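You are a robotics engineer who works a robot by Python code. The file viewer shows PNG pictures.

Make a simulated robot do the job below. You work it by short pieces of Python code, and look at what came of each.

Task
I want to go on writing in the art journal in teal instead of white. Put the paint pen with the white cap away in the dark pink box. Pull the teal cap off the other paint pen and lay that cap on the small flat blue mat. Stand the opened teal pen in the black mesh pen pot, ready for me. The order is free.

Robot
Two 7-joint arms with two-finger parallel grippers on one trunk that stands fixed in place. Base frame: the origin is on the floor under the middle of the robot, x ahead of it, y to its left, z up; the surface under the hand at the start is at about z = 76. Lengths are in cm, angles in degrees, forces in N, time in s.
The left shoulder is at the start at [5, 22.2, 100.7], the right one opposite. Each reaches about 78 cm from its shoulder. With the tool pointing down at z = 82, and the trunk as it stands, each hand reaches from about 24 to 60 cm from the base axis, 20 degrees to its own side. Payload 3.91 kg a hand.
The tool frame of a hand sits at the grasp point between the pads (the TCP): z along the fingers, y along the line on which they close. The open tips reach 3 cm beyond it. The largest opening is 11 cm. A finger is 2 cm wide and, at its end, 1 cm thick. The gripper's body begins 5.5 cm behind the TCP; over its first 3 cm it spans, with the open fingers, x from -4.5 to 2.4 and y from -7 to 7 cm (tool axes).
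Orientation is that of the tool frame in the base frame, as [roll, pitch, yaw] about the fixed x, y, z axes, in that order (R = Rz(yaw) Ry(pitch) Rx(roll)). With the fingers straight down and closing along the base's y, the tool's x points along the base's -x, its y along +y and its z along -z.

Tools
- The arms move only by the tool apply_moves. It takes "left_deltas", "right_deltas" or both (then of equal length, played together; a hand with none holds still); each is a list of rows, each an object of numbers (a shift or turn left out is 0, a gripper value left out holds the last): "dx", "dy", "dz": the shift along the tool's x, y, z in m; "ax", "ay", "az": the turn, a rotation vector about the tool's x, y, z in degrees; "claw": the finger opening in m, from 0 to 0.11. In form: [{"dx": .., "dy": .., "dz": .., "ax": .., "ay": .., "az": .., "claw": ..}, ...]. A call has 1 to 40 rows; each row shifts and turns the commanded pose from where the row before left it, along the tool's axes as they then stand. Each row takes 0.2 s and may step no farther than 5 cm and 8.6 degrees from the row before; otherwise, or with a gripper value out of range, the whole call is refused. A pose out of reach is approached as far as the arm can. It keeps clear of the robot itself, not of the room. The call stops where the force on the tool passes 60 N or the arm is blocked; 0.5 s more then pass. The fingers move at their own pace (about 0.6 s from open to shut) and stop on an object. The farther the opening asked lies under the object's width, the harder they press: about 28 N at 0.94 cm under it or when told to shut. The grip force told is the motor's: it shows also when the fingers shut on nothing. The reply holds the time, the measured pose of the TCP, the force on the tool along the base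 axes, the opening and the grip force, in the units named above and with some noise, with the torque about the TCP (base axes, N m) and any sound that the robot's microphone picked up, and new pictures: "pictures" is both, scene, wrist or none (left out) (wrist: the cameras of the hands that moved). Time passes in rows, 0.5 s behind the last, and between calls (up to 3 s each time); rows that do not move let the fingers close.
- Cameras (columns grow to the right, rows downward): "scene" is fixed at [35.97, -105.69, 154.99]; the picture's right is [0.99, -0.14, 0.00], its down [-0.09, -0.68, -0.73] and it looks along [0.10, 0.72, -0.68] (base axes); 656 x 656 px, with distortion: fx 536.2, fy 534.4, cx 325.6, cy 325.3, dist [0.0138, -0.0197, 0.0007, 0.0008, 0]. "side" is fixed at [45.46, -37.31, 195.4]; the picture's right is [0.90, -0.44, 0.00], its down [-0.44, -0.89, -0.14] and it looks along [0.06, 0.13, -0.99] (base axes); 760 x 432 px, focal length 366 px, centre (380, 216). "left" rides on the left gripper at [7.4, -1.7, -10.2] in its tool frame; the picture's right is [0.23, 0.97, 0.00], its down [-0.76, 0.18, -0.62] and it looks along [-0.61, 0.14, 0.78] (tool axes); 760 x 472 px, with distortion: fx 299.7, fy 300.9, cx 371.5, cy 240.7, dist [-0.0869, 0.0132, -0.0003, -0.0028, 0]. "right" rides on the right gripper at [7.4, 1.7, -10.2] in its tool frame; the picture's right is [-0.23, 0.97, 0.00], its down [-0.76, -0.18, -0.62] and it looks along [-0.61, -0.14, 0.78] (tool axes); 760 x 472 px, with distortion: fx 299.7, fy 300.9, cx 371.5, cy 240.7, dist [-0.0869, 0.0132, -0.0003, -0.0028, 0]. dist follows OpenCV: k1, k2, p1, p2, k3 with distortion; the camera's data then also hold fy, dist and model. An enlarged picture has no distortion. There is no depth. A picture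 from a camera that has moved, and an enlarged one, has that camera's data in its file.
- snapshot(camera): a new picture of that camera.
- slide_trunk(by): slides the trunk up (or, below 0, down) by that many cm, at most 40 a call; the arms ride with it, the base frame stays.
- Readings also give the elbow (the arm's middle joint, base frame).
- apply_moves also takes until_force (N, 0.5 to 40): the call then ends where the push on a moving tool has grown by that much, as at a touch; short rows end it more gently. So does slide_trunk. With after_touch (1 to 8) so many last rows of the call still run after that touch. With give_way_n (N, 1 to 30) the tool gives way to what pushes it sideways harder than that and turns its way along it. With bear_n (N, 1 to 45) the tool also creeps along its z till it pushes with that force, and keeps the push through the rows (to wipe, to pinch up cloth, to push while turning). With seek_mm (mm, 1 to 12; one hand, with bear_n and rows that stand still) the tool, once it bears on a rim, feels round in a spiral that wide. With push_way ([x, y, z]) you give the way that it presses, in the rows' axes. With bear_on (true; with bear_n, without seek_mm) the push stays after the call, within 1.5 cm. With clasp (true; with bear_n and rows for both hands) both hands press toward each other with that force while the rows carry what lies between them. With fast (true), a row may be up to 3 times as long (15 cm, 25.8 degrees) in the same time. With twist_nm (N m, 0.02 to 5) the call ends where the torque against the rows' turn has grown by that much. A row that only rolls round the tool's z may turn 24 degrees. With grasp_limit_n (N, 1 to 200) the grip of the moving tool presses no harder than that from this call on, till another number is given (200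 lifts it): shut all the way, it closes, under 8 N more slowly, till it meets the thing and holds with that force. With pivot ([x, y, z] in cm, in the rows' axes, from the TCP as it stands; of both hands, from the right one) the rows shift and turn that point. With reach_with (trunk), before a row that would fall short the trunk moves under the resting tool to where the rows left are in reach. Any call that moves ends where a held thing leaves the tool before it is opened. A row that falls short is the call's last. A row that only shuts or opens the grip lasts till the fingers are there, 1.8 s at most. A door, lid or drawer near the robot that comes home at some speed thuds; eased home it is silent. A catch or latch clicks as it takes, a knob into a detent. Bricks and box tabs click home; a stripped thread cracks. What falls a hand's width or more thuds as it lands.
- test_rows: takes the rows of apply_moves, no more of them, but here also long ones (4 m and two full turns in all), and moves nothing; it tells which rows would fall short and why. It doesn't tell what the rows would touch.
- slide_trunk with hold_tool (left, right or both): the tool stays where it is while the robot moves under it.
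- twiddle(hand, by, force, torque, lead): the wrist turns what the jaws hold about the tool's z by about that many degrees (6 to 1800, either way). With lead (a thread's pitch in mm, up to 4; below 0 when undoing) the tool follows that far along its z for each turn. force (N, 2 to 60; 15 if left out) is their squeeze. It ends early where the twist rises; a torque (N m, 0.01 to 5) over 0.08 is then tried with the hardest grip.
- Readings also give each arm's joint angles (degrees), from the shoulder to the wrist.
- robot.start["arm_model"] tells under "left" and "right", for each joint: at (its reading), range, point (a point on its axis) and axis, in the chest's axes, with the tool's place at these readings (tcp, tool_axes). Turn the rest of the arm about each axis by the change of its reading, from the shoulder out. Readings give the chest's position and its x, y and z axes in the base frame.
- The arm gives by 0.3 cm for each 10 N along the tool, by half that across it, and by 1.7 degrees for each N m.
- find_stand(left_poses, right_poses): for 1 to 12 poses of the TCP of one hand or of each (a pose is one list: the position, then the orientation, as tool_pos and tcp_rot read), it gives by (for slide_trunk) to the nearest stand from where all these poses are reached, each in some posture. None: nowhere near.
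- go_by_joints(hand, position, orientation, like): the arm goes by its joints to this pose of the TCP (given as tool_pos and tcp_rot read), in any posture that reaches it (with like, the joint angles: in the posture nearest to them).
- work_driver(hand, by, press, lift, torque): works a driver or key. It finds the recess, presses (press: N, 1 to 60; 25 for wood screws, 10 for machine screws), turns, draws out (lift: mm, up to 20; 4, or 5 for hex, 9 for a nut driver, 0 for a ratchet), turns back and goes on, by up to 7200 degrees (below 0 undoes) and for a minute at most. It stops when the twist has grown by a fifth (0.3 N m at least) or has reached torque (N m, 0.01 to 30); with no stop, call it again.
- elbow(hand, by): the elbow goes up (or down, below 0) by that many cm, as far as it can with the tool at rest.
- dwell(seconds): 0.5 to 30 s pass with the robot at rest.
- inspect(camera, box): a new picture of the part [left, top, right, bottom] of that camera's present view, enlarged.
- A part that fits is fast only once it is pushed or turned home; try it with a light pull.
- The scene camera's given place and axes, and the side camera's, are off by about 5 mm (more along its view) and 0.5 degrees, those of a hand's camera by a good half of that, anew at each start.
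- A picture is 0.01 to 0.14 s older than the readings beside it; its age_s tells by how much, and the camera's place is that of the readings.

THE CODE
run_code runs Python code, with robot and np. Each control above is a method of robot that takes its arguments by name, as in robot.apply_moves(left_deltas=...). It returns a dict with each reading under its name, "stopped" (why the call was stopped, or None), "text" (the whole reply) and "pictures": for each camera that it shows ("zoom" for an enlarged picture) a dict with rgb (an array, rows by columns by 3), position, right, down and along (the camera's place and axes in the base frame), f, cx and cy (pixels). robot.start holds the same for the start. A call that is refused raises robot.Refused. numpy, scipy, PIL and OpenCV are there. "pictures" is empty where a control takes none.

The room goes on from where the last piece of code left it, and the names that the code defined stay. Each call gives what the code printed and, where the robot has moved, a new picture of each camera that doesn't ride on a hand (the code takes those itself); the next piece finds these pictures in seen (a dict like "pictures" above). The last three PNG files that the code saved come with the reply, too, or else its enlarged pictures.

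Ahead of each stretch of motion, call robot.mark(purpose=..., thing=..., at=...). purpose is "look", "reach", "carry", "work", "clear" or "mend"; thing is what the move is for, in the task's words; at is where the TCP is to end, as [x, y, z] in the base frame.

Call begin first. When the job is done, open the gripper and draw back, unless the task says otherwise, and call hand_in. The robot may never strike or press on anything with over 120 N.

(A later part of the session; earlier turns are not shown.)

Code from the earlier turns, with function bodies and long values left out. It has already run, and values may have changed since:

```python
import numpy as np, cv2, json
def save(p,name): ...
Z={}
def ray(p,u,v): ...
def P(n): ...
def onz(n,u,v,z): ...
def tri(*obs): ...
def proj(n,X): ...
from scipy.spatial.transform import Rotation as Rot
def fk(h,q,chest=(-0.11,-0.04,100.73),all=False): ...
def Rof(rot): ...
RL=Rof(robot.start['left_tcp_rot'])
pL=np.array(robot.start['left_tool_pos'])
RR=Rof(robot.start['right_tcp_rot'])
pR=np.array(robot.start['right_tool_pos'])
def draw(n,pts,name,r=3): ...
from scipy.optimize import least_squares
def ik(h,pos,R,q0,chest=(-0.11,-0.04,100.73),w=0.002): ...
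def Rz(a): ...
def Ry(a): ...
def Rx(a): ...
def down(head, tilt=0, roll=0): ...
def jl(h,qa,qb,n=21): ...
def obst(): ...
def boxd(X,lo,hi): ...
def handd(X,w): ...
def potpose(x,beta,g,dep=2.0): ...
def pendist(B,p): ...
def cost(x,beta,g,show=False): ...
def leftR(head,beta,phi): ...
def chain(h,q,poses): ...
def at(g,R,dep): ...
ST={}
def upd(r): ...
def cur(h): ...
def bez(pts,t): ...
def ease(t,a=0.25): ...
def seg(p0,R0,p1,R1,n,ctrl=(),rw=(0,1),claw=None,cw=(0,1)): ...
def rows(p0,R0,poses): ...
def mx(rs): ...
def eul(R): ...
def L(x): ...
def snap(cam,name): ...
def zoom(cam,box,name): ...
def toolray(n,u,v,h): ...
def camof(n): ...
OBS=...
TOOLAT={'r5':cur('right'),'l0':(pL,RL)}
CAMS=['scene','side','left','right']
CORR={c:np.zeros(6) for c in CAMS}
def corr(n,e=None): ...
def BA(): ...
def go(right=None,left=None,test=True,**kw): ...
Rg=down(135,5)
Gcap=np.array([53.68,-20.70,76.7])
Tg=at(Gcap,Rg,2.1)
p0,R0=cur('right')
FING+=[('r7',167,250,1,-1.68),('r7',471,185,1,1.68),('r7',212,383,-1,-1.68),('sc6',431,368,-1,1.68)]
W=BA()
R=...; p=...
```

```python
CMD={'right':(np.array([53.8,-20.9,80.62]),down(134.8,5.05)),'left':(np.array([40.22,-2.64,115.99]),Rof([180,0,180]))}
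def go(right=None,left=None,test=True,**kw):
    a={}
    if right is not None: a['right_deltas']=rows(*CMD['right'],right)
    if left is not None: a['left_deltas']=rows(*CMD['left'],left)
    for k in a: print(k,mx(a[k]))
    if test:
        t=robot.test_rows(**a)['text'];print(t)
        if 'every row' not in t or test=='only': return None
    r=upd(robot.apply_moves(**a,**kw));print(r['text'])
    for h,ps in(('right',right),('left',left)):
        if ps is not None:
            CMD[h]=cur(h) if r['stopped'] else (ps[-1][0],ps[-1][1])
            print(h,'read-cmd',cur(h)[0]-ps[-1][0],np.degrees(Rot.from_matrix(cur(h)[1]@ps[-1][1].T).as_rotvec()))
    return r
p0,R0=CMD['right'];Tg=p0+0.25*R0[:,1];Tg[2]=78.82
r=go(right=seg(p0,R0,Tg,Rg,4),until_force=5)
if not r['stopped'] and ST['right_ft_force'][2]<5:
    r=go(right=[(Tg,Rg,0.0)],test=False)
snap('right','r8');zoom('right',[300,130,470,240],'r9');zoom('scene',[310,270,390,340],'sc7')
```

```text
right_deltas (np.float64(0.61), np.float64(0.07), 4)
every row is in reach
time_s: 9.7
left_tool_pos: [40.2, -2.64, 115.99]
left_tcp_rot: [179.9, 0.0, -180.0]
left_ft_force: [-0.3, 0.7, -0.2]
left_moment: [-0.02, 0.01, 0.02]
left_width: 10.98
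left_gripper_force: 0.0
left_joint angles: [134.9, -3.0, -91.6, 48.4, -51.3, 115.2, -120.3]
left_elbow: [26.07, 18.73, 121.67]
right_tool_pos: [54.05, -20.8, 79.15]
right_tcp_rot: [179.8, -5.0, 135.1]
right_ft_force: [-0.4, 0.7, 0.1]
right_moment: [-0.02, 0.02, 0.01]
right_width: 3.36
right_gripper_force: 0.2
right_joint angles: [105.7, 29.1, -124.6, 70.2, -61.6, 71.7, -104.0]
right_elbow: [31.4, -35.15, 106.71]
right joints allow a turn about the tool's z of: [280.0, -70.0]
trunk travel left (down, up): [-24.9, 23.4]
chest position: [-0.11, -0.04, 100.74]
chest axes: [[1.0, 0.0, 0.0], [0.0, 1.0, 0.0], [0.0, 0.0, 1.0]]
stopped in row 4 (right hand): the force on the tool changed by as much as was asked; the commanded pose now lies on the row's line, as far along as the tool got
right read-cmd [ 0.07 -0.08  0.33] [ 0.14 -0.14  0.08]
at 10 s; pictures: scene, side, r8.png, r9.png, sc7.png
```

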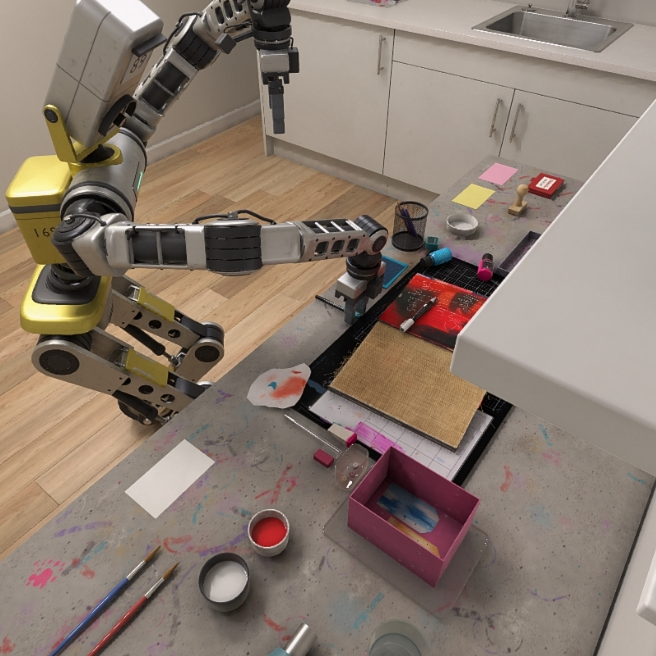

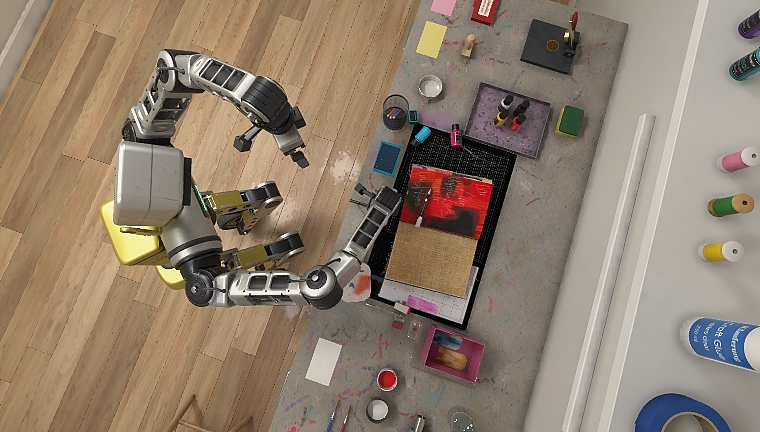

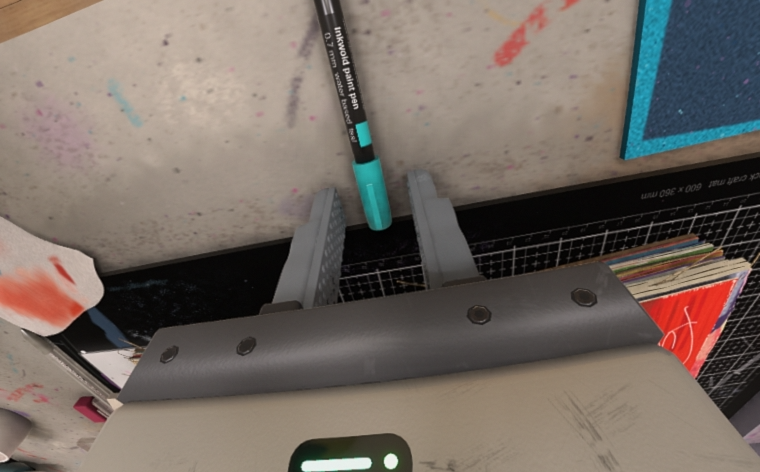

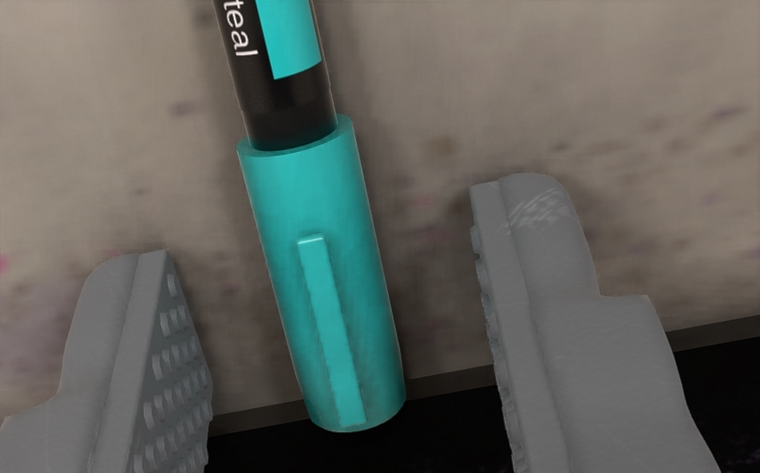

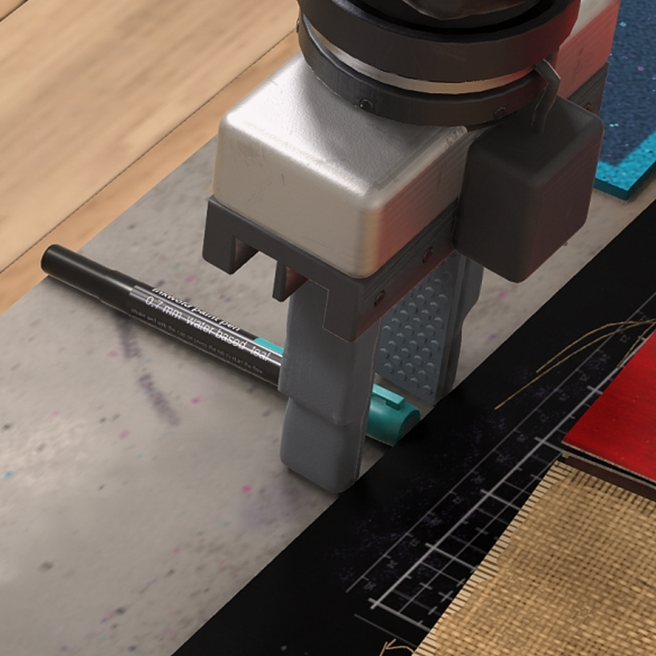

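```python
print(Z['r9']['position']-Rg@[7.4,1.7,-10.2])
CMD['right']=(np.array([54.0,-20.76,79.12]),Rg)
r=go(right=[(*CMD['right'],0.0)],test=False)
zoom('right',[300,130,470,240],'r10');zoom('scene',[310,270,390,340],'sc8')
print(Z['r10']['position']-Rg@[7.4,1.7,-10.2])
```

```text
[ 54.03 -20.77  79.19]
right_deltas (np.float64(0.0), np.float64(0.0), 1)
time_s: 10.2
left_tool_pos: [40.19, -2.65, 115.99]
left_tcp_rot: [179.9, 0.0, -180.0]
left_ft_force: [0.1, -0.5, -0.7]
left_mean force: [0.1, 0.06, 0.11]
left_moment: [0.02, 0.04, 0.03]
left_width: 10.98
left_gripper_force: 0.1
left_joint angles: [134.9, -3.0, -91.6, 48.4, -51.3, 115.2, -120.3]
left_elbow: [26.07, 18.73, 121.67]
right_tool_pos: [54.04, -20.81, 79.15]
right_tcp_rot: [179.9, -5.0, 135.1]
right_ft_force: [-0.6, -0.3, 0.3]
right_mean force: [-0.19, -0.02, 0.34]
right_moment: [0.04, -0.02, -0.02]
right_width: 1.15
right_gripper_force: 27.2
right_joint angles: [105.7, 29.1, -124.6, 70.2, -61.6, 71.7, -104.0]
right_elbow: [31.4, -35.15, 106.71]
right joints allow a turn about the tool's z of: [280.0, -70.0]
trunk travel left (down, up): [-24.9, 23.4]
chest position: [-0.11, -0.04, 100.74]
chest axes: [[1.0, 0.0, 0.0], [0.0, 1.0, 0.0], [0.0, 0.0, 1.0]]
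right read-cmd [ 0.04 -0.05  0.03] [ 0.07 -0.07  0.09]
[ 54.03 -20.78  79.19]
at 10 s; pictures: scene, side, r10.png, sc8.png
```

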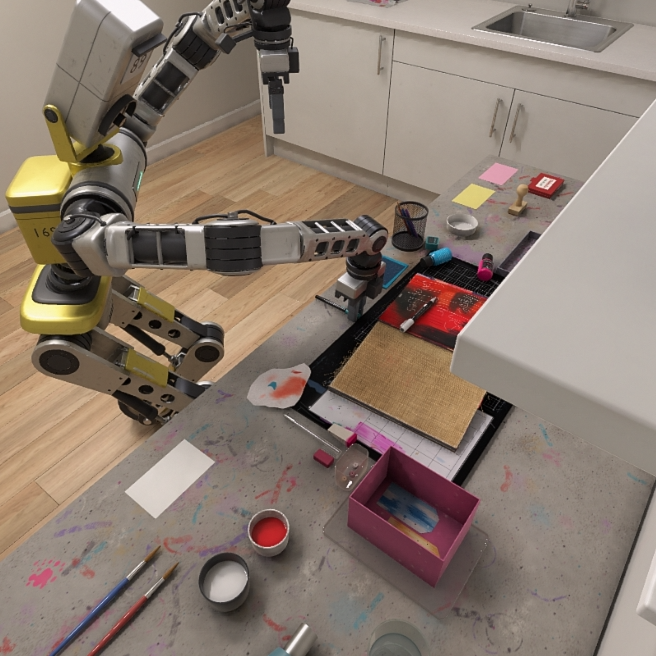

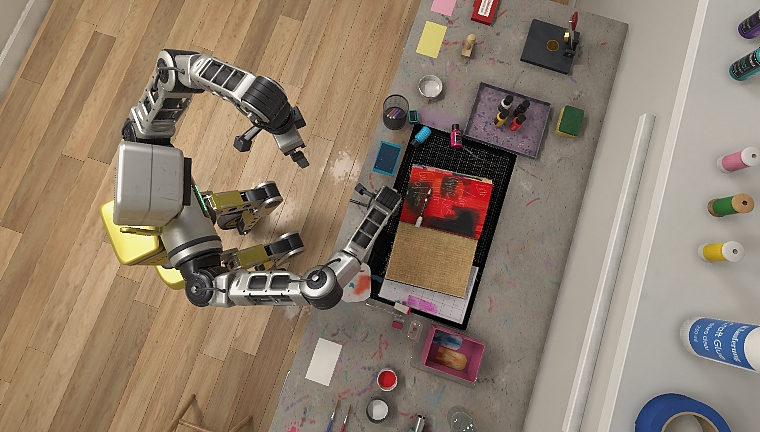

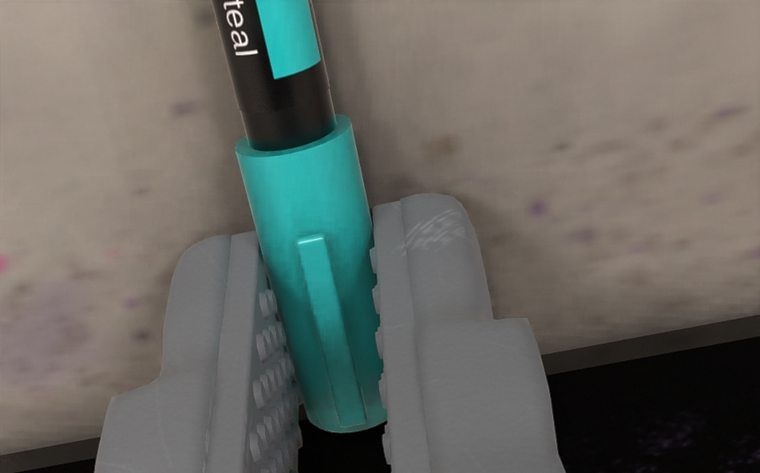

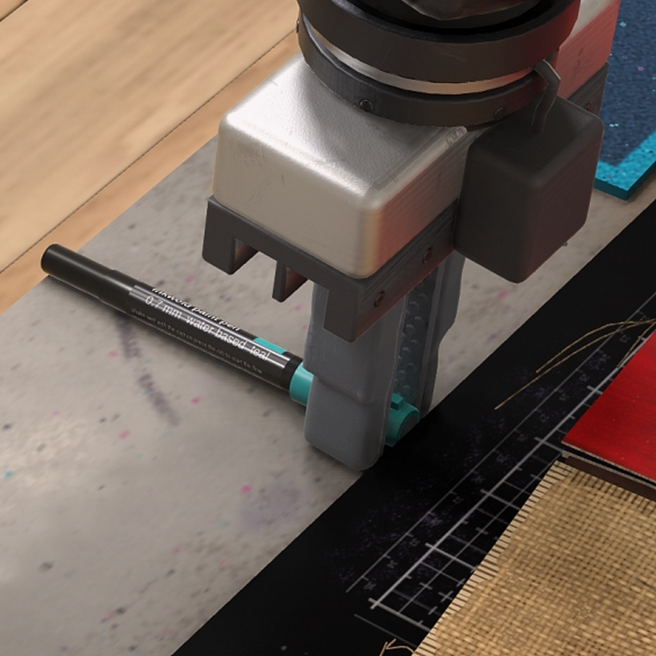

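```python
pg_,Rg_=np.array([54.03,-20.78,79.17]),Rg
for (u,v) in [(294,133),(358,411),(262,2)]:
    o,d=toolray('r10',u,v,'right');print([ (o+d*(z-o[2])/d[2]) for z in (2.0,2.3,2.6)])
for (u,v) in [(256,231),(373,207)]:
    o,d=toolray('r10',u,v,'right');print('f',o+d*(2.65-o[2])/d[2])
print(Rg_.T@(tri((corr('sc8'),296,381),('r10',294,133))[0]-pg_))
def handpts(h,w):
    s=1 if h=='right' else -1
    B=[([-1,w/2,-5.5],[1,w/2+1.5,2.8]),([-1,-w/2-1.5,-5.5],[1,-w/2,2.8]),([-2.4,-5.3,-12],[2.4,5.3,-5.5]),([-4.5,-2,-12],[-2.4,2,-7]),([-4.2,-4.2,-23],[4.2,4.2,-12]),([6,s*1.7-2,-14],[10.5,s*1.7+2,-9])]
    out=[]
    for lo,hi in B:
        g=np.meshgrid(*[np.linspace(a,b,max(2,int((b-a)/1.0)+1)) for a,b in zip(lo,hi)]);out.append(np.stack([x.ravel() for x in g],1))
    return out
from scipy.spatial import cKDTree
def gap(pr,Rr,wr,pl,Rl,wl,skipf=False):
    a=handpts('right',wr);b=handpts('left',wl)
    A=np.vstack(a[2:] if skipf else a)@Rr.T+pr;B=np.vstack(b[2:] if skipf else b)@Rl.T+pl
    return round(cKDTree(A).query(B)[0].min(),1)
HEAD=40;CAP=np.array([51.5,-14,90.5])
R2=down(HEAD,5,30);T2=at(CAP,R2,2.25)
L1=leftR(HEAD,84,15);G=CAP+3.35*Rz(HEAD)[:,0];TL=at(G,L1,6.0)
N=20
pr=seg(*CMD['right'],T2,R2,N,ctrl=[CMD['right'][0]+[0,0,8]],rw=(0.12,1))
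pl=seg(*CMD['left'],TL,L1,N,ctrl=[at(G,L1,14)+[0,0,2]],claw=(11,3.5),cw=(0.1,0.7))
print([gap(a[0],a[1],1.2,b[0],b[1],b[2]) for a,b in zip(pr,pl)],gap(T2,R2,1.2,at(G,L1,1.7),L1,1,True))
go(right=pr+[pr[-1]]*2,left=pl+[(at(G,L1,4),L1,None),(at(G,L1,1.7),L1,None)],test='only')
print(T2,TL)
```

```text
[array([2.35, 0.3 , 2.  ]), array([2.22, 0.27, 2.3 ]), array([2.1 , 0.23, 2.6 ])]
[array([-1.2 ,  0.22,  2.  ]), array([-1.41,  0.18,  2.3 ]), array([-1.62,  0.14,  2.6 ])]
[array([3.69, 0.32, 2.  ]), array([3.6 , 0.28, 2.3 ]), array([3.51, 0.25, 2.6 ])]
f [ 1.04 -0.47  2.65]
f [1.04 0.88 2.65]
[2.28 0.01 2.7 ]
[np.float64(18.1), np.float64(17.5), np.float64(16.9), np.float64(16.0), np.float64(15.2), np.float64(13.1), np.float64(11.4), np.float64(10.2), np.float64(9.6), np.float64(9.7), np.float64(9.7), np.float64(9.7), np.float64(8.4), np.float64(6.8), np.float64(5.7), np.float64(5.2), np.float64(3.8), np.float64(2.6), np.float64(1.9), np.float64(1.7)] 5.3
right_deltas (np.float64(1.01), np.float64(7.46), 22)
left_deltas (np.float64(2.3), np.float64(5.71), 22)
every row is in reach
[ 52.07 -14.98  92.44] [49.88 -7.83 92.04]
at 10 s; pictures: scene, side
```

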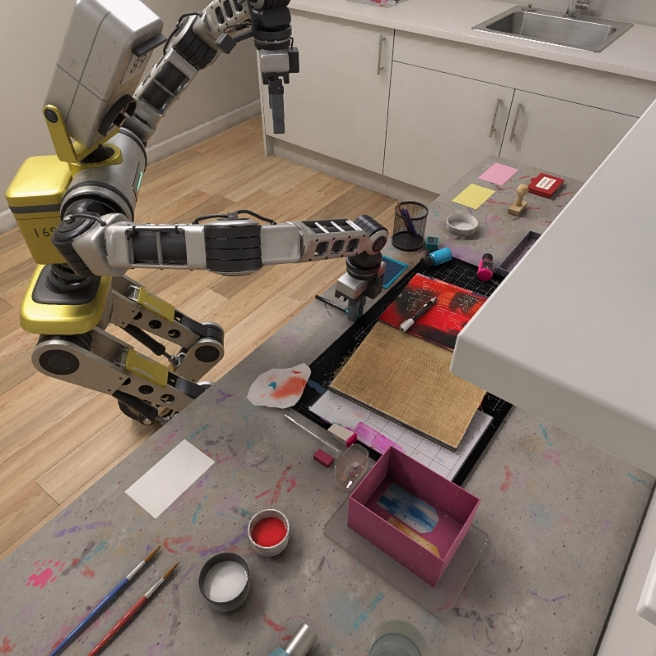

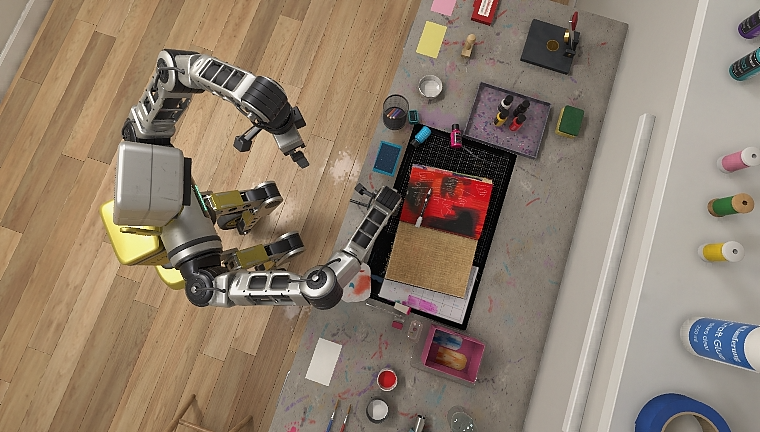

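```python
TL=at(G,L1,6.5)
pr=seg(*CMD['right'],T2,R2,19,ctrl=[CMD['right'][0]+[0,0,8]],rw=(0.12,1));pr=pr+[pr[-1]]*3
pl=seg(*CMD['left'],TL,L1,22,ctrl=[at(G,L1,15)+[0,0,2]],claw=(11,3.5),cw=(0.1,0.7))
penT=np.c_[np.linspace(0,10.7,20),np.zeros(20),2.3-0.07*np.linspace(0,10.7,20)]
cl=[round(float(cKDTree(np.vstack(handpts('left',b[2]))@b[1].T+b[0]).query(penT@a[1].T+a[0])[0].min()),1) for a,b in zip(pr,pl)];print(cl)
if min(cl)>3:
    robot.mark(purpose='carry',thing='teal paint pen, to the other hand',at=L(T2))
    r=go(right=pr,left=pl)
    snap('left','l4');snap('right','r11');zoom('scene',[290,170,420,300],'sc9')
```

```text
[35.0, 34.4, 33.3, 31.7, 29.6, 27.1, 24.6, 22.0, 19.4, 17.3, 15.5, 14.0, 12.9, 12.0, 10.7, 9.1, 7.5, 6.1, 5.1, 4.5, 4.1, 3.9]
right_deltas (np.float64(1.06), np.float64(7.86), 22)
left_deltas (np.float64(1.64), np.float64(5.19), 22)
every row is in reach
time_s: 12.6
left_tool_pos: [42.59, -2.6, 105.43]
left_tcp_rot: [-150.5, 8.3, -162.3]
left_ft_force: [1.0, -0.3, 0.1]
left_moment: [0.0, -0.01, 0.04]
left_width: 6.58
left_gripper_force: 0.1
left_joint angles: [130.2, 23.4, -98.9, 96.4, -60.3, 64.2, -91.6]
left_elbow: [26.67, 32.1, 118.48]
right_tool_pos: [53.43, -19.3, 86.17]
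right_tcp_rot: [-168.4, -11.5, 96.5]
right_ft_force: [-0.2, -0.3, 0.2]
right_moment: [0.05, 0.04, -0.01]
right_width: 0.0
right_gripper_force: 22.3
right_joint angles: [109.6, 25.7, -123.0, 59.9, -47.7, 86.6, -73.1]
right_elbow: [31.31, -33.61, 108.89]
left joints allow a turn about the tool's z of: [80.0, -310.0]
right joints allow a turn about the tool's z of: [250.0, -100.0]
trunk travel left (down, up): [-24.9, 23.3]
chest position: [-0.1, -0.05, 100.77]
chest axes: [[1.0, 0.0, -0.0001], [0.0, 1.0, 0.0002], [0.0001, -0.0002, 1.0]]
stopped in row 10 (right hand): the held thing left the tool; the commanded pose is now the measured one
right read-cmd [ 1.36 -4.32 -6.27] [ -0.64 -20.46  55.86]
left read-cmd [-6.94  4.9  13.26] [ 42.28  18.6  -22.66]
at 13 s; pictures: scene, side, l4.png, r11.png, sc9.png
```

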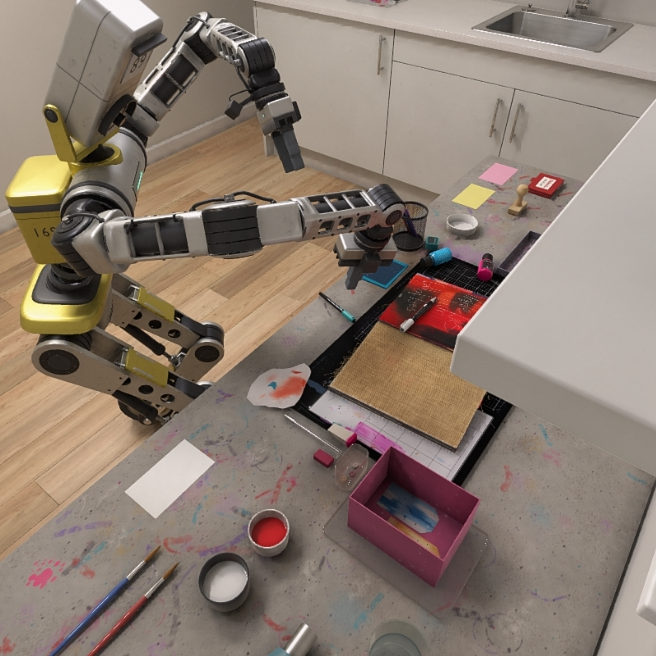

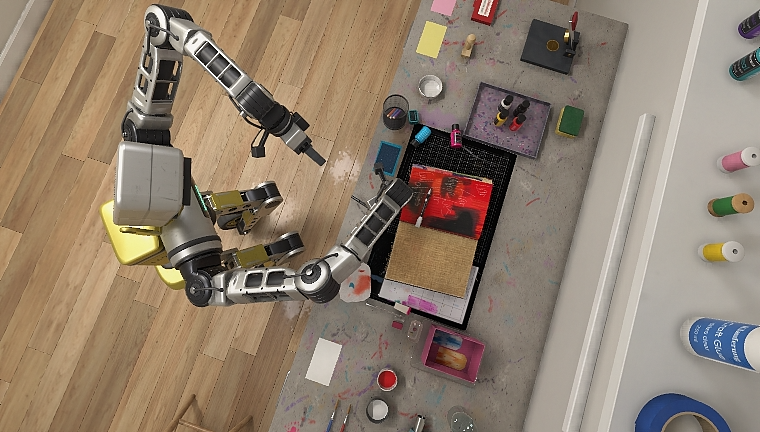

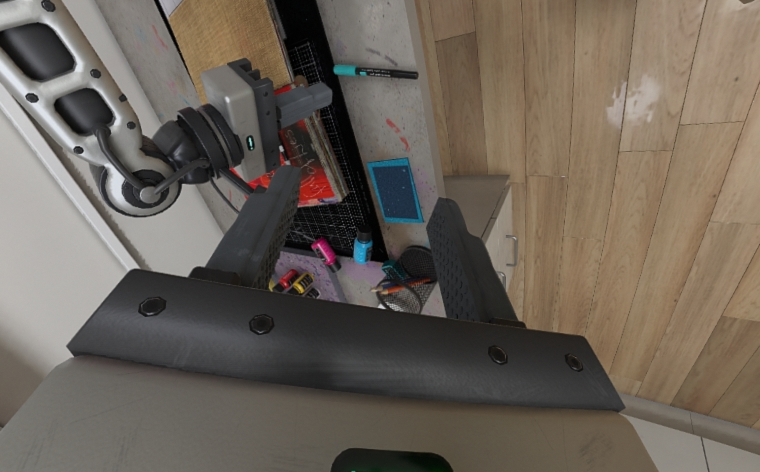

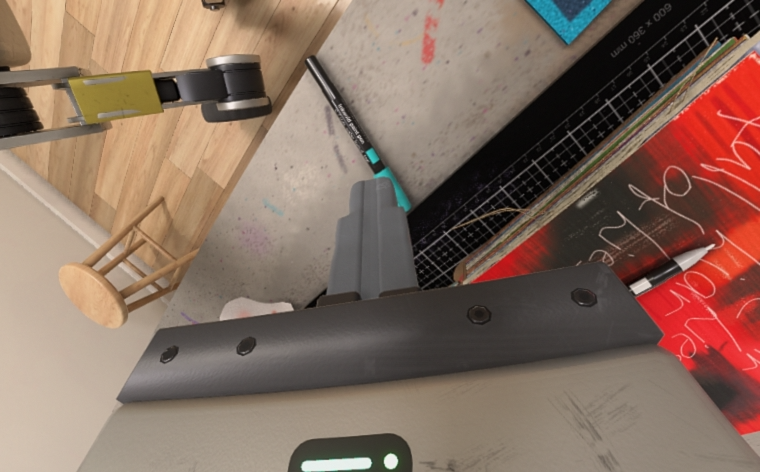

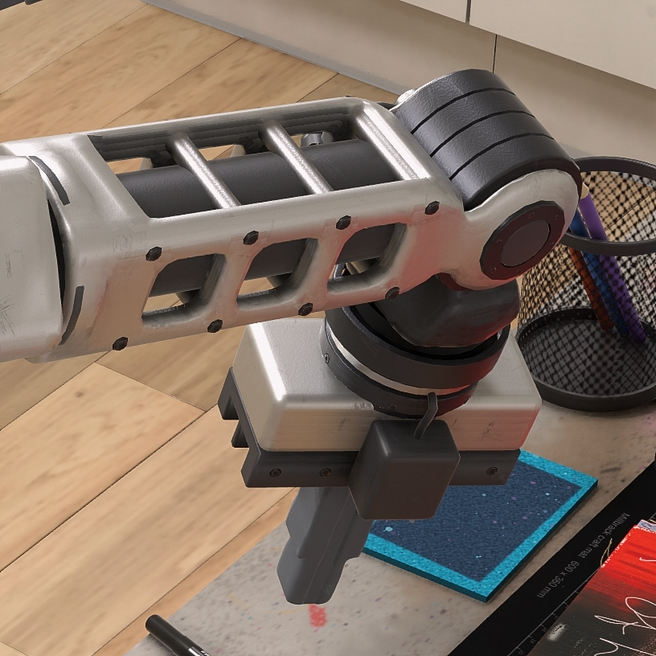

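```python
TOOLAT['sc7']=TOOLAT['sc8']=TOOLAT['r9']=TOOLAT['r10']=(pg_,Rg_)
TOOLAT['sc9']=TOOLAT['r11']=cur('right')
zoom('left',[290,20,450,130],'l5');zoom('right',[260,40,480,230],'r12');zoom('scene',[305,265,385,340],'sc10');zoom('side',[335,170,415,230],'sd6')
import os
for n in ['l5','r12','sc10']: save(Z[n],n+'.png')
```

```text
at 13 s; pictures: l5.png, r12.png, sc10.png
```

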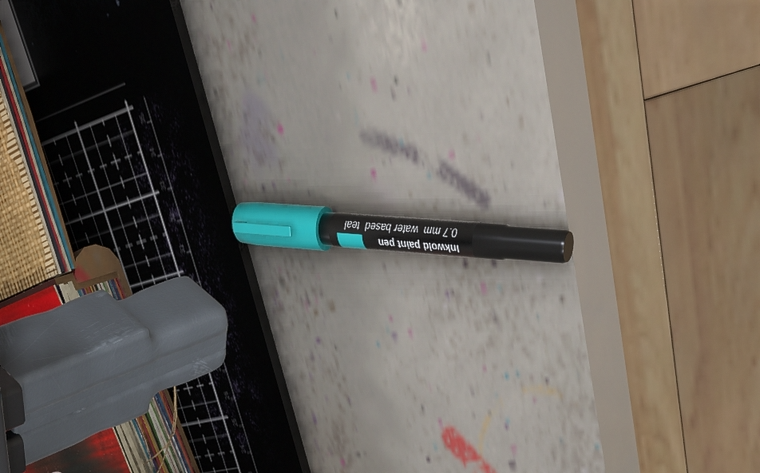

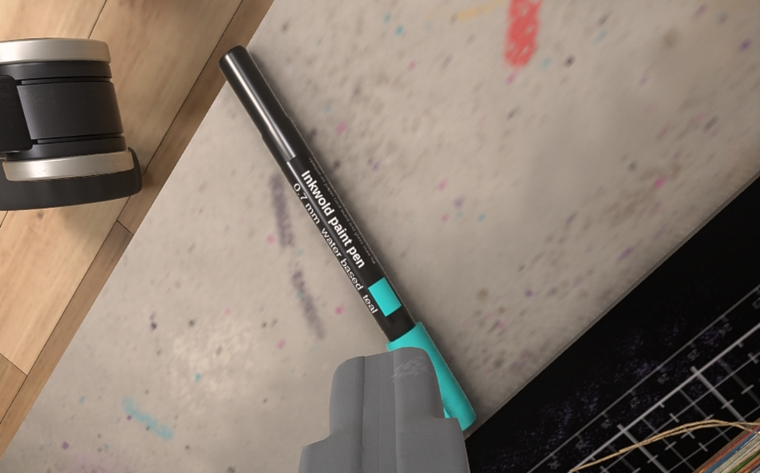

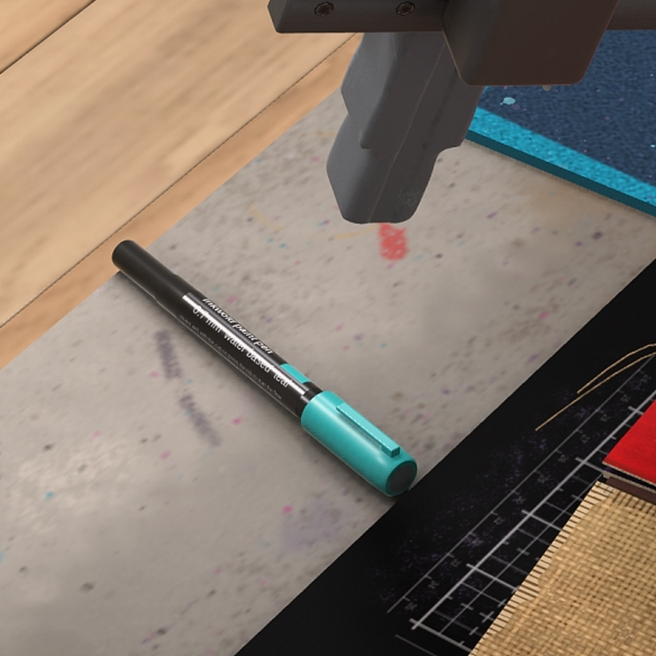

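```python
def projN(p,X):
    d=X-p['position'];zz=d@p['along'];x=d@p['right']/zz;y=d@p['down']/zz
    if p.get('dist') is not None:
        k1,k2,p1,p2,k3=p['dist'];r2=x*x+y*y;s=1+k1*r2+k2*r2*r2+k3*r2**3
        x,y=x*s+2*p1*x*y+p2*(r2+2*x*x),y*s+p1*(r2+2*y*y)+2*p2*x*y
    return np.stack([p['cx']+p['f']*x,p['cy']+p.get('fy',p['f'])*y],-1)
def warp(n,c,half,z,res=0.04):
    g=np.arange(-half,half+1e-6,res);xx,yy=np.meshgrid(c[0]+g,c[1]+g)
    uv=projN(P(n),np.stack([xx,yy,np.full_like(xx,z)],-1)).astype(np.float32)
    h,w=P(n)['rgb'].shape[:2];ok=(uv[...,0]>=0).all() and (uv[...,0]<w).all() and (uv[...,1]>=0).all() and (uv[...,1]<h).all()
    return cv2.remap(P(n)['rgb'],uv[...,0],uv[...,1],cv2.INTER_CUBIC),ok
def hp(im):
    im=im.astype(np.float32);return cv2.GaussianBlur(im,(0,0),1.5)-cv2.GaussianBlur(im,(0,0),8)
def automatch(ref,others,centres,z,tag,half=0.7,srch=0.72,thr=0.75):
    out={}
    for i,c in enumerate(centres):
        t,ok=warp(ref,c,half,z)
        if not ok or t.mean(2).min()<50: continue
        obs=[(ref,*projN(P(ref),np.r_[c,z]))]
        for n in others:
            w,ok=warp(n,c,half+srch,z)
            m=cv2.matchTemplate(hp(w),hp(t),cv2.TM_CCOEFF_NORMED);_,s,_,l=cv2.minMaxLoc(m)
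            c2=np.array(c)+np.array(l)*0.04-srch
            w2,ok2=warp(n,c2,half,z)
            if s>thr and ok2 and w2.mean(2).min()>45: obs.append((n,*projN(P(n),np.r_[c2,z])))
        if len(obs)>=3: out[f'{tag}{i}']=obs
    return out
U=np.array([.7071,-.7071]);V=np.array([.7071,.7071])
cs=[U*u+V*v for u in np.arange(43.5,53.6,1.6) for v in np.arange(17,33,1.6)]
AUTO=automatch('l1',['sc2','sd2','r1','r3','r7','r9','r12','l5','sc10','r6','r8'],cs,76.2,'t')
print(len(AUTO),{n:sum(any(o[0]==n for o in v) for v in AUTO.values()) for n in ['sc2','sd2','r1','r3','r7','r9','r12','l5','sc10','r6','r8']})
GROUP={'r0':'A','r1':'A','r2':'B','r3':'B','r4':'B','r5':'B','r6':'C','r7':'C','r8':'D','r9':'D','r10':'D','r11':'E','r12':'E','l0':'F','l1':'F','l2':'F','l3':'F','l4':'G','l5':'G'}
GERR={}
def corr(n,e=None,g=None):
    p=dict(Z[n]);e=CORR[camof(n)] if e is None else e
    g=GERR.get(GROUP.get(n),np.zeros(6)) if g is None else g
    e=e+g
    M=np.c_[p['right'],p['down'],p['along']];M2=M@Rot.from_rotvec(np.radians(e[3:])).as_matrix()
    p['position']=p['position']+M@e[:3];p['right'],p['down'],p['along']=M2.T;return p
def tri2(obs,C):
    A=np.zeros((3,3));b=np.zeros(3)
    for n,u,v in obs:
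        o,d=ray(C(n),u,v);M=(np.eye(3)-np.outer(d,d))*(1 if camof(n) in('left','right') else 0.4);A+=M;b+=M@o
    return np.linalg.solve(A,b)
def BA():
    ALL={**OBS,**AUTO};keys=list(ALL);gs=sorted(set(GROUP.values()))
    def f(x,out=False):
        E={c:x[6*i:6*i+6] for i,c in enumerate(CAMS)};res=[];cache={}
        Gg={g:x[27+6*i:33+6*i] for i,g in enumerate(gs)}
        for c in CAMS: res+=list(E[c]/([.35,.35,.6,.35,.35,.35] if c in('scene','side') else [.2,.2,.3,.2,.2,.2]))
        for g in gs: res+=list(Gg[g]/[.07,.07,.07,.1,.1,.1])
        hw,tz,tab=x[24:27];res+=[(hw-0.95)/0.1,(tz-2.7)/0.25]
        def C(n):
            if n not in cache: cache[n]=corr(n,E[camof(n)],Gg.get(GROUP.get(n),np.zeros(6)))
            return cache[n]
        Wd={}
        for k in keys:
            X=tri2(ALL[k],C);Wd[k]=X
            if k[0]=='t': res.append((X[2]-tab)/0.1)
            for n,u,v in ALL[k]:
                p=C(n);dist=np.linalg.norm(X-p['position']);s=np.hypot(1.2,0.04*p['f']/dist)
                res+=list((projN(p,X)-[u,v])/s)
        for n,u,v,sx,y in FING:
            tp,tR=TOOLAT[n];p=C(n);X=tp+tR@[sx*hw,y,tz];res+=list((projN(p,X)-[u,v])/(0.12*p['f']/np.linalg.norm(X-p['position'])))
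        return Wd if out else np.array(res)
    x0=np.r_[np.concatenate([CORR[c] for c in CAMS]),0.95,2.7,76.2,np.concatenate([GERR.get(g,np.zeros(6)) for g in gs])]
    s=least_squares(f,x0,loss='soft_l1',max_nfev=12)
    for i,c in enumerate(CAMS): CORR[c]=s.x[6*i:6*i+6];print(c,CORR[c])
    for i,g in enumerate(gs): GERR[g]=s.x[27+6*i:33+6*i]
    print('finger hw,tip, table',s.x[24:27],'rms',np.sqrt((s.fun**2).mean()).round(2))
    return f(s.x,True)
FING=[(n,u,v,sx,y+np.sign(y)*0.08) for n,u,v,sx,y in FING]+[('r10',256,231,1,-0.66),('r10',373,207,1,0.66)]
OBS['butt2']=[('l5',568,246),('r12',231,55),('sc10',121,251)]
OBS['capmouth2']=[('l5',325,228),('r12',403,334),('sc10',319,411)]
OBS['capend2']=[('l5',238,222),('sc10',402,478)]
W=BA()
for k in OBS: print(k,W[k])
print(GERR)
print('in tool',Rg_.T@(W['capmouth']-pg_),Rg_.T@(W['capend']-pg_))
```

```text
38 {'sc2': 31, 'sd2': 34, 'r1': 20, 'r3': 11, 'r7': 3, 'r9': 2, 'r12': 19, 'l5': 28, 'sc10': 29, 'r6': 21, 'r8': 19}
scene [-0.39  0.02  0.23  0.    0.05 -0.16]
side [ 0.04  0.2   0.44 -0.13 -0.11  0.2 ]
left [ 0.1  -0.2  -0.05  0.07 -0.06  0.07]
right [-0.21  0.02 -0.04  0.16  0.15 -0.27]
finger hw,tip, table [ 0.96  2.72 76.18] rms 1.35
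butt [ 46.2  -12.99  76.54]
capend [ 54.69 -21.48  76.91]
capmouth [ 52.29 -19.08  76.82]
clip [ 52.92 -19.71  77.56]
spot1 [ 50.21 -22.5   76.15]
spot2 [ 49.4  -18.91  76.12]
wtip [ 70.86 -21.81  81.06]
wend [ 61.28 -31.06  81.32]
wmouth [ 63.71 -28.63  81.25]
wcone [ 69.52 -23.15  81.03]
m1 [64.46  0.77 76.53]
m2 [69.9  -4.1  76.59]
m3 [ 62.59 -12.21  76.6 ]
m4 [57.23 -7.29 76.4 ]
rim [72.09  5.66 85.75]
pt1 [67.24  2.02 90.48]
pt2 [67.7   1.22 90.2 ]
pt3 [68.5   0.73 90.49]
b1 [ 52.07 -59.9   85.09]
b2 [ 62.57 -70.3   84.98]
b3 [ 54.88 -78.01  85.03]
b4 [ 44.42 -67.52  85.05]
b4low [ 44.44 -67.47  76.22]
spot3 [ 55.15 -18.48  76.29]
butt2 [ 47.19 -12.    76.58]
capmouth2 [ 51.52 -19.5   76.76]
capend2 [ 53.24 -22.5   76.89]
{'A': array([ 0.02,  0.09, -0.01, -0.03, -0.04, -0.  ]), 'B': array([ 0.18, -0.02, -0.02,  0.06,  0.12,  0.08]), 'C': array([-0.09,  0.  ,  0.03, -0.01,  0.01, -0.17]), 'D': array([-0.05, -0.  , -0.  , -0.01, -0.02, -0.02]), 'E': array([-0.  , -0.04,  0.01,  0.03,  0.  ,  0.01]), 'F': array([ 0.04,  0.02,  0.02, -0.02, -0.01,  0.09]), 'G': array([-0.02, -0.04, -0.02,  0.04, -0.01, -0.06])}
in tool [ 2.22 -0.03  2.56] [-1.16 -0.03  2.17]
at 13 s; pictures: none, as the robot has not moved
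```

```python
print('mat edge u',[onz(corr(n),u,v,76.18)[:2]@U for n,u,v in [('r7',428,326),('r9',410,378),('r3',445,390)]])
ax=W['butt2']-W['capend2'];hd=np.degrees(np.arctan2(ax[1],ax[0]));ax/=np.linalg.norm(ax)
Gcap=W['capmouth2']-1.85*ax;print(hd,Gcap)
def camtool(n,h):
    p=Z[n];s=1 if h=='right' else -1
    M=np.c_[p['right'],p['down'],p['along']];R=M@MOUNT[h].T;return p['position']-R@np.array([7.38,1.72*s,-10.22]),R
def mount(s):
    al=np.array([-0.606,-0.1413*s,0.7828]);al/=np.linalg.norm(al);ri=np.array([-0.2272*s,0.9738,0]);ri-=al*(ri@al);ri/=np.linalg.norm(ri);return np.c_[ri,np.cross(al,ri),al]
MOUNT={'right':mount(1),'left':mount(-1)}
print(camtool('r12','right')[0],eul(camtool('r12','right')[1]),camtool('l5','left')[0],eul(camtool('l5','left')[1]))
Rg=down(hd,0);Tg=np.r_[Gcap[:2],78.85]
robot.mark(purpose='mend',thing='teal paint pen that slipped, by its cap',at=L(np.r_[Gcap[:2],79.05]))
r=go(right=seg(*CMD['right'],Tg+[0,0,1.5],Rg,7,ctrl=[Tg+[0,0,5]],rw=(0,0.85),claw=(2.9,2.9)))
zoom('right',[300,130,470,240],'r13');zoom('left',[290,20,450,130],'l6')
print(camtool('r13','right')[0])
```

```text
mat edge u [np.float64(54.18270433958346), np.float64(54.031952681161876), np.float64(53.98089995307311)]
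119.94085963781875 [ 52.45 -21.1   76.8 ]
[ 53.38 -19.42  86.29] [-168.4765243639392, -11.430670729102802, 96.49948346818863] [ 42.56  -2.58 105.46] [-150.48745128101035, 8.455474029675274, -162.261836491915]
right_deltas (np.float64(1.2), np.float64(6.17), 7)
every row is in reach
time_s: 14.3
left_tool_pos: [42.59, -2.6, 105.43]
left_tcp_rot: [-150.5, 8.2, -162.3]
left_ft_force: [0.1, 0.1, -0.5]
left_moment: [-0.01, 0.0, 0.0]
left_width: 6.58
left_gripper_force: 0.0
left_joint angles: [130.2, 23.3, -98.9, 96.3, -60.3, 64.3, -91.7]
left_elbow: [26.67, 32.1, 118.48]
right_tool_pos: [52.44, -21.31, 80.36]
right_tcp_rot: [-179.9, -0.2, 119.8]
right_ft_force: [0.2, 1.0, -0.1]
right_moment: [-0.02, 0.01, 0.02]
right_width: 2.9
right_gripper_force: 0.0
right_joint angles: [109.2, 32.7, -124.2, 79.9, -68.8, 70.7, -81.1]
right_elbow: [30.04, -36.59, 108.27]
right joints allow a turn about the tool's z of: [260.0, -90.0]
trunk travel left (down, up): [-24.9, 23.3]
chest position: [-0.1, -0.04, 100.78]
chest axes: [[1.0, 0.0, -0.0001], [0.0, 1.0, 0.0], [0.0001, 0.0, 1.0]]
right read-cmd [-0.01 -0.21  0.01] [ 0.12  0.19 -0.14]
[ 52.38 -21.23  80.42]
at 14 s; pictures: scene, side, r13.png, l6.png
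```

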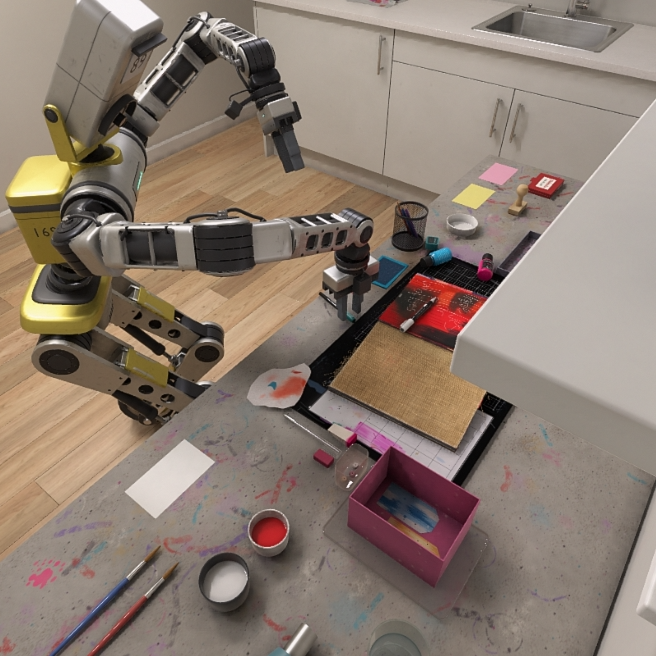

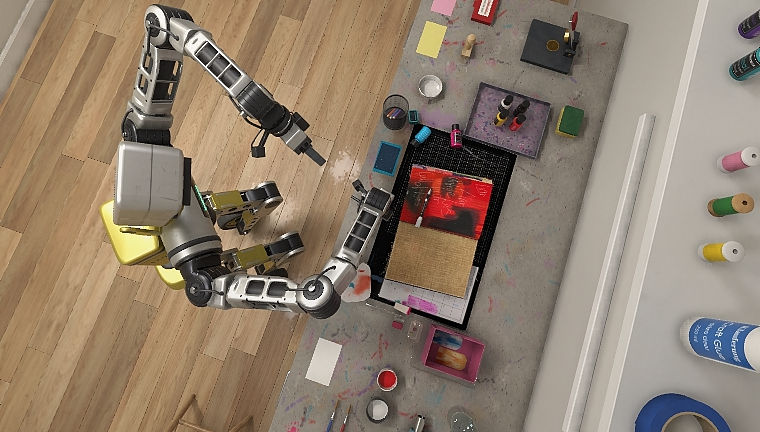

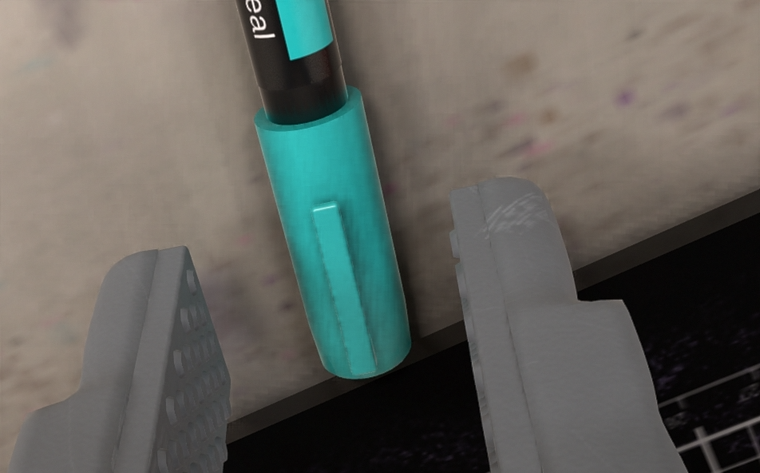

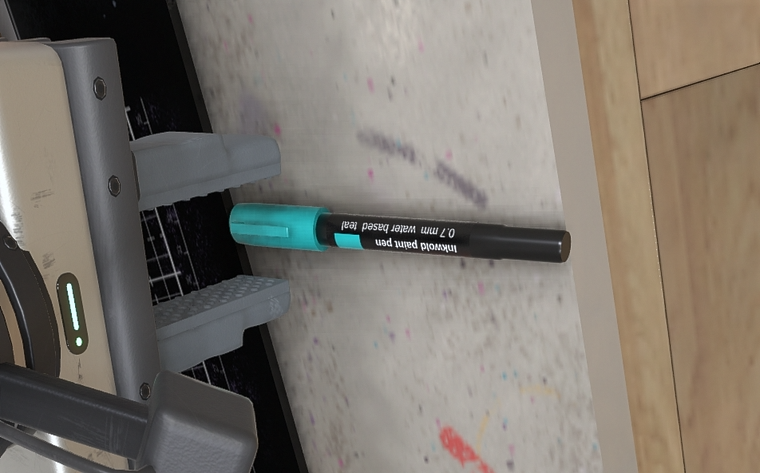

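```python
def tray(n,u,v,h):
    # ray in the tool frame from the fixed mount (free of reading noise)
    p=dict(Z[n]);s=1 if h=='right' else -1;e=CORR[h];M=MOUNT[h]
    p['position']=np.array([7.38,1.72*s,-10.22])+M@e[:3];p['right'],p['down'],p['along']=(M@Rot.from_rotvec(np.radians(e[3:])).as_matrix()).T
    return ray(p,u,v)
def tz(n,u,v,h,z):
    o,d=tray(n,u,v,h);return o+d*(z-o[2])/d[2]
fa,fb=tz('r13',186,246,'right',2.72),tz('r13',452,190,'right',2.72);cm,ce=tz('r13',307,106,'right',3.6),tz('r13',366,357,'right',3.52)
print(fa,fb,cm,ce)
dy=(cm[1]+ce[1])/2-(fa[1]+fb[1])/2;dx=(cm[0]+ce[0])/2-((fa[0]+fb[0])/2-0.96);print(dx,dy)
p0,R0=CMD['right'];Tg=p0+R0@np.array([np.clip(dx,-.3,.3),np.clip(dy,-.3,.3),0]);Tg[2]=78.7
ps=[(np.r_[Tg[:2],z],Rg,None) for z in (79.8,79.4,79.2,79.05,78.9,78.75,78.6)]
r=go(right=ps,until_force=5)
zoom('right',[300,130,470,240],'r14');zoom('left',[310,40,390,100],'l7');zoom('scene',[310,270,390,340],'sc11')
print(camtool('r14','right')[0])
```

```text
[ 1.04 -1.51  2.72] [1.05 1.57 2.72] [2.01 0.13 3.6 ] [-1.41  0.11  3.52]
0.21201621965087325 0.09419155525693568
right_deltas (np.float64(0.6), np.float64(0.0), 7)
every row is in reach
time_s: 16.4
left_tool_pos: [42.57, -2.59, 105.43]
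left_tcp_rot: [-150.5, 8.2, -162.3]
left_ft_force: [0.2, 0.0, -0.1]
left_moment: [-0.02, 0.01, 0.02]
left_width: 6.58
left_gripper_force: 0.0
left_joint angles: [130.1, 23.3, -98.9, 96.3, -60.3, 64.3, -91.7]
left_elbow: [26.67, 32.1, 118.48]
right_tool_pos: [52.34, -20.84, 79.01]
right_tcp_rot: [-179.9, -0.2, 119.8]
right_ft_force: [-1.3, 1.1, 0.6]
right_moment: [0.0, 0.03, 0.01]
right_width: 2.91
right_gripper_force: 0.0
right_joint angles: [107.5, 32.2, -124.3, 79.6, -69.6, 69.4, -80.6]
right_elbow: [30.28, -36.75, 107.62]
right joints allow a turn about the tool's z of: [260.0, -90.0]
trunk travel left (down, up): [-24.9, 23.3]
chest position: [-0.12, -0.04, 100.77]
chest axes: [[1.0, 0.0, 0.0001], [0.0, 1.0, 0.0], [-0.0001, 0.0, 1.0]]
stopped in row 7 (right hand): the force on the tool changed by as much as was asked; the commanded pose now lies on the row's line, as far along as the tool got
right read-cmd [-0.08  0.03  0.41] [ 0.12  0.19 -0.14]
[ 52.32 -20.72  79.05]
at 16 s; pictures: scene, side, r14.png, l7.png, sc11.png
```

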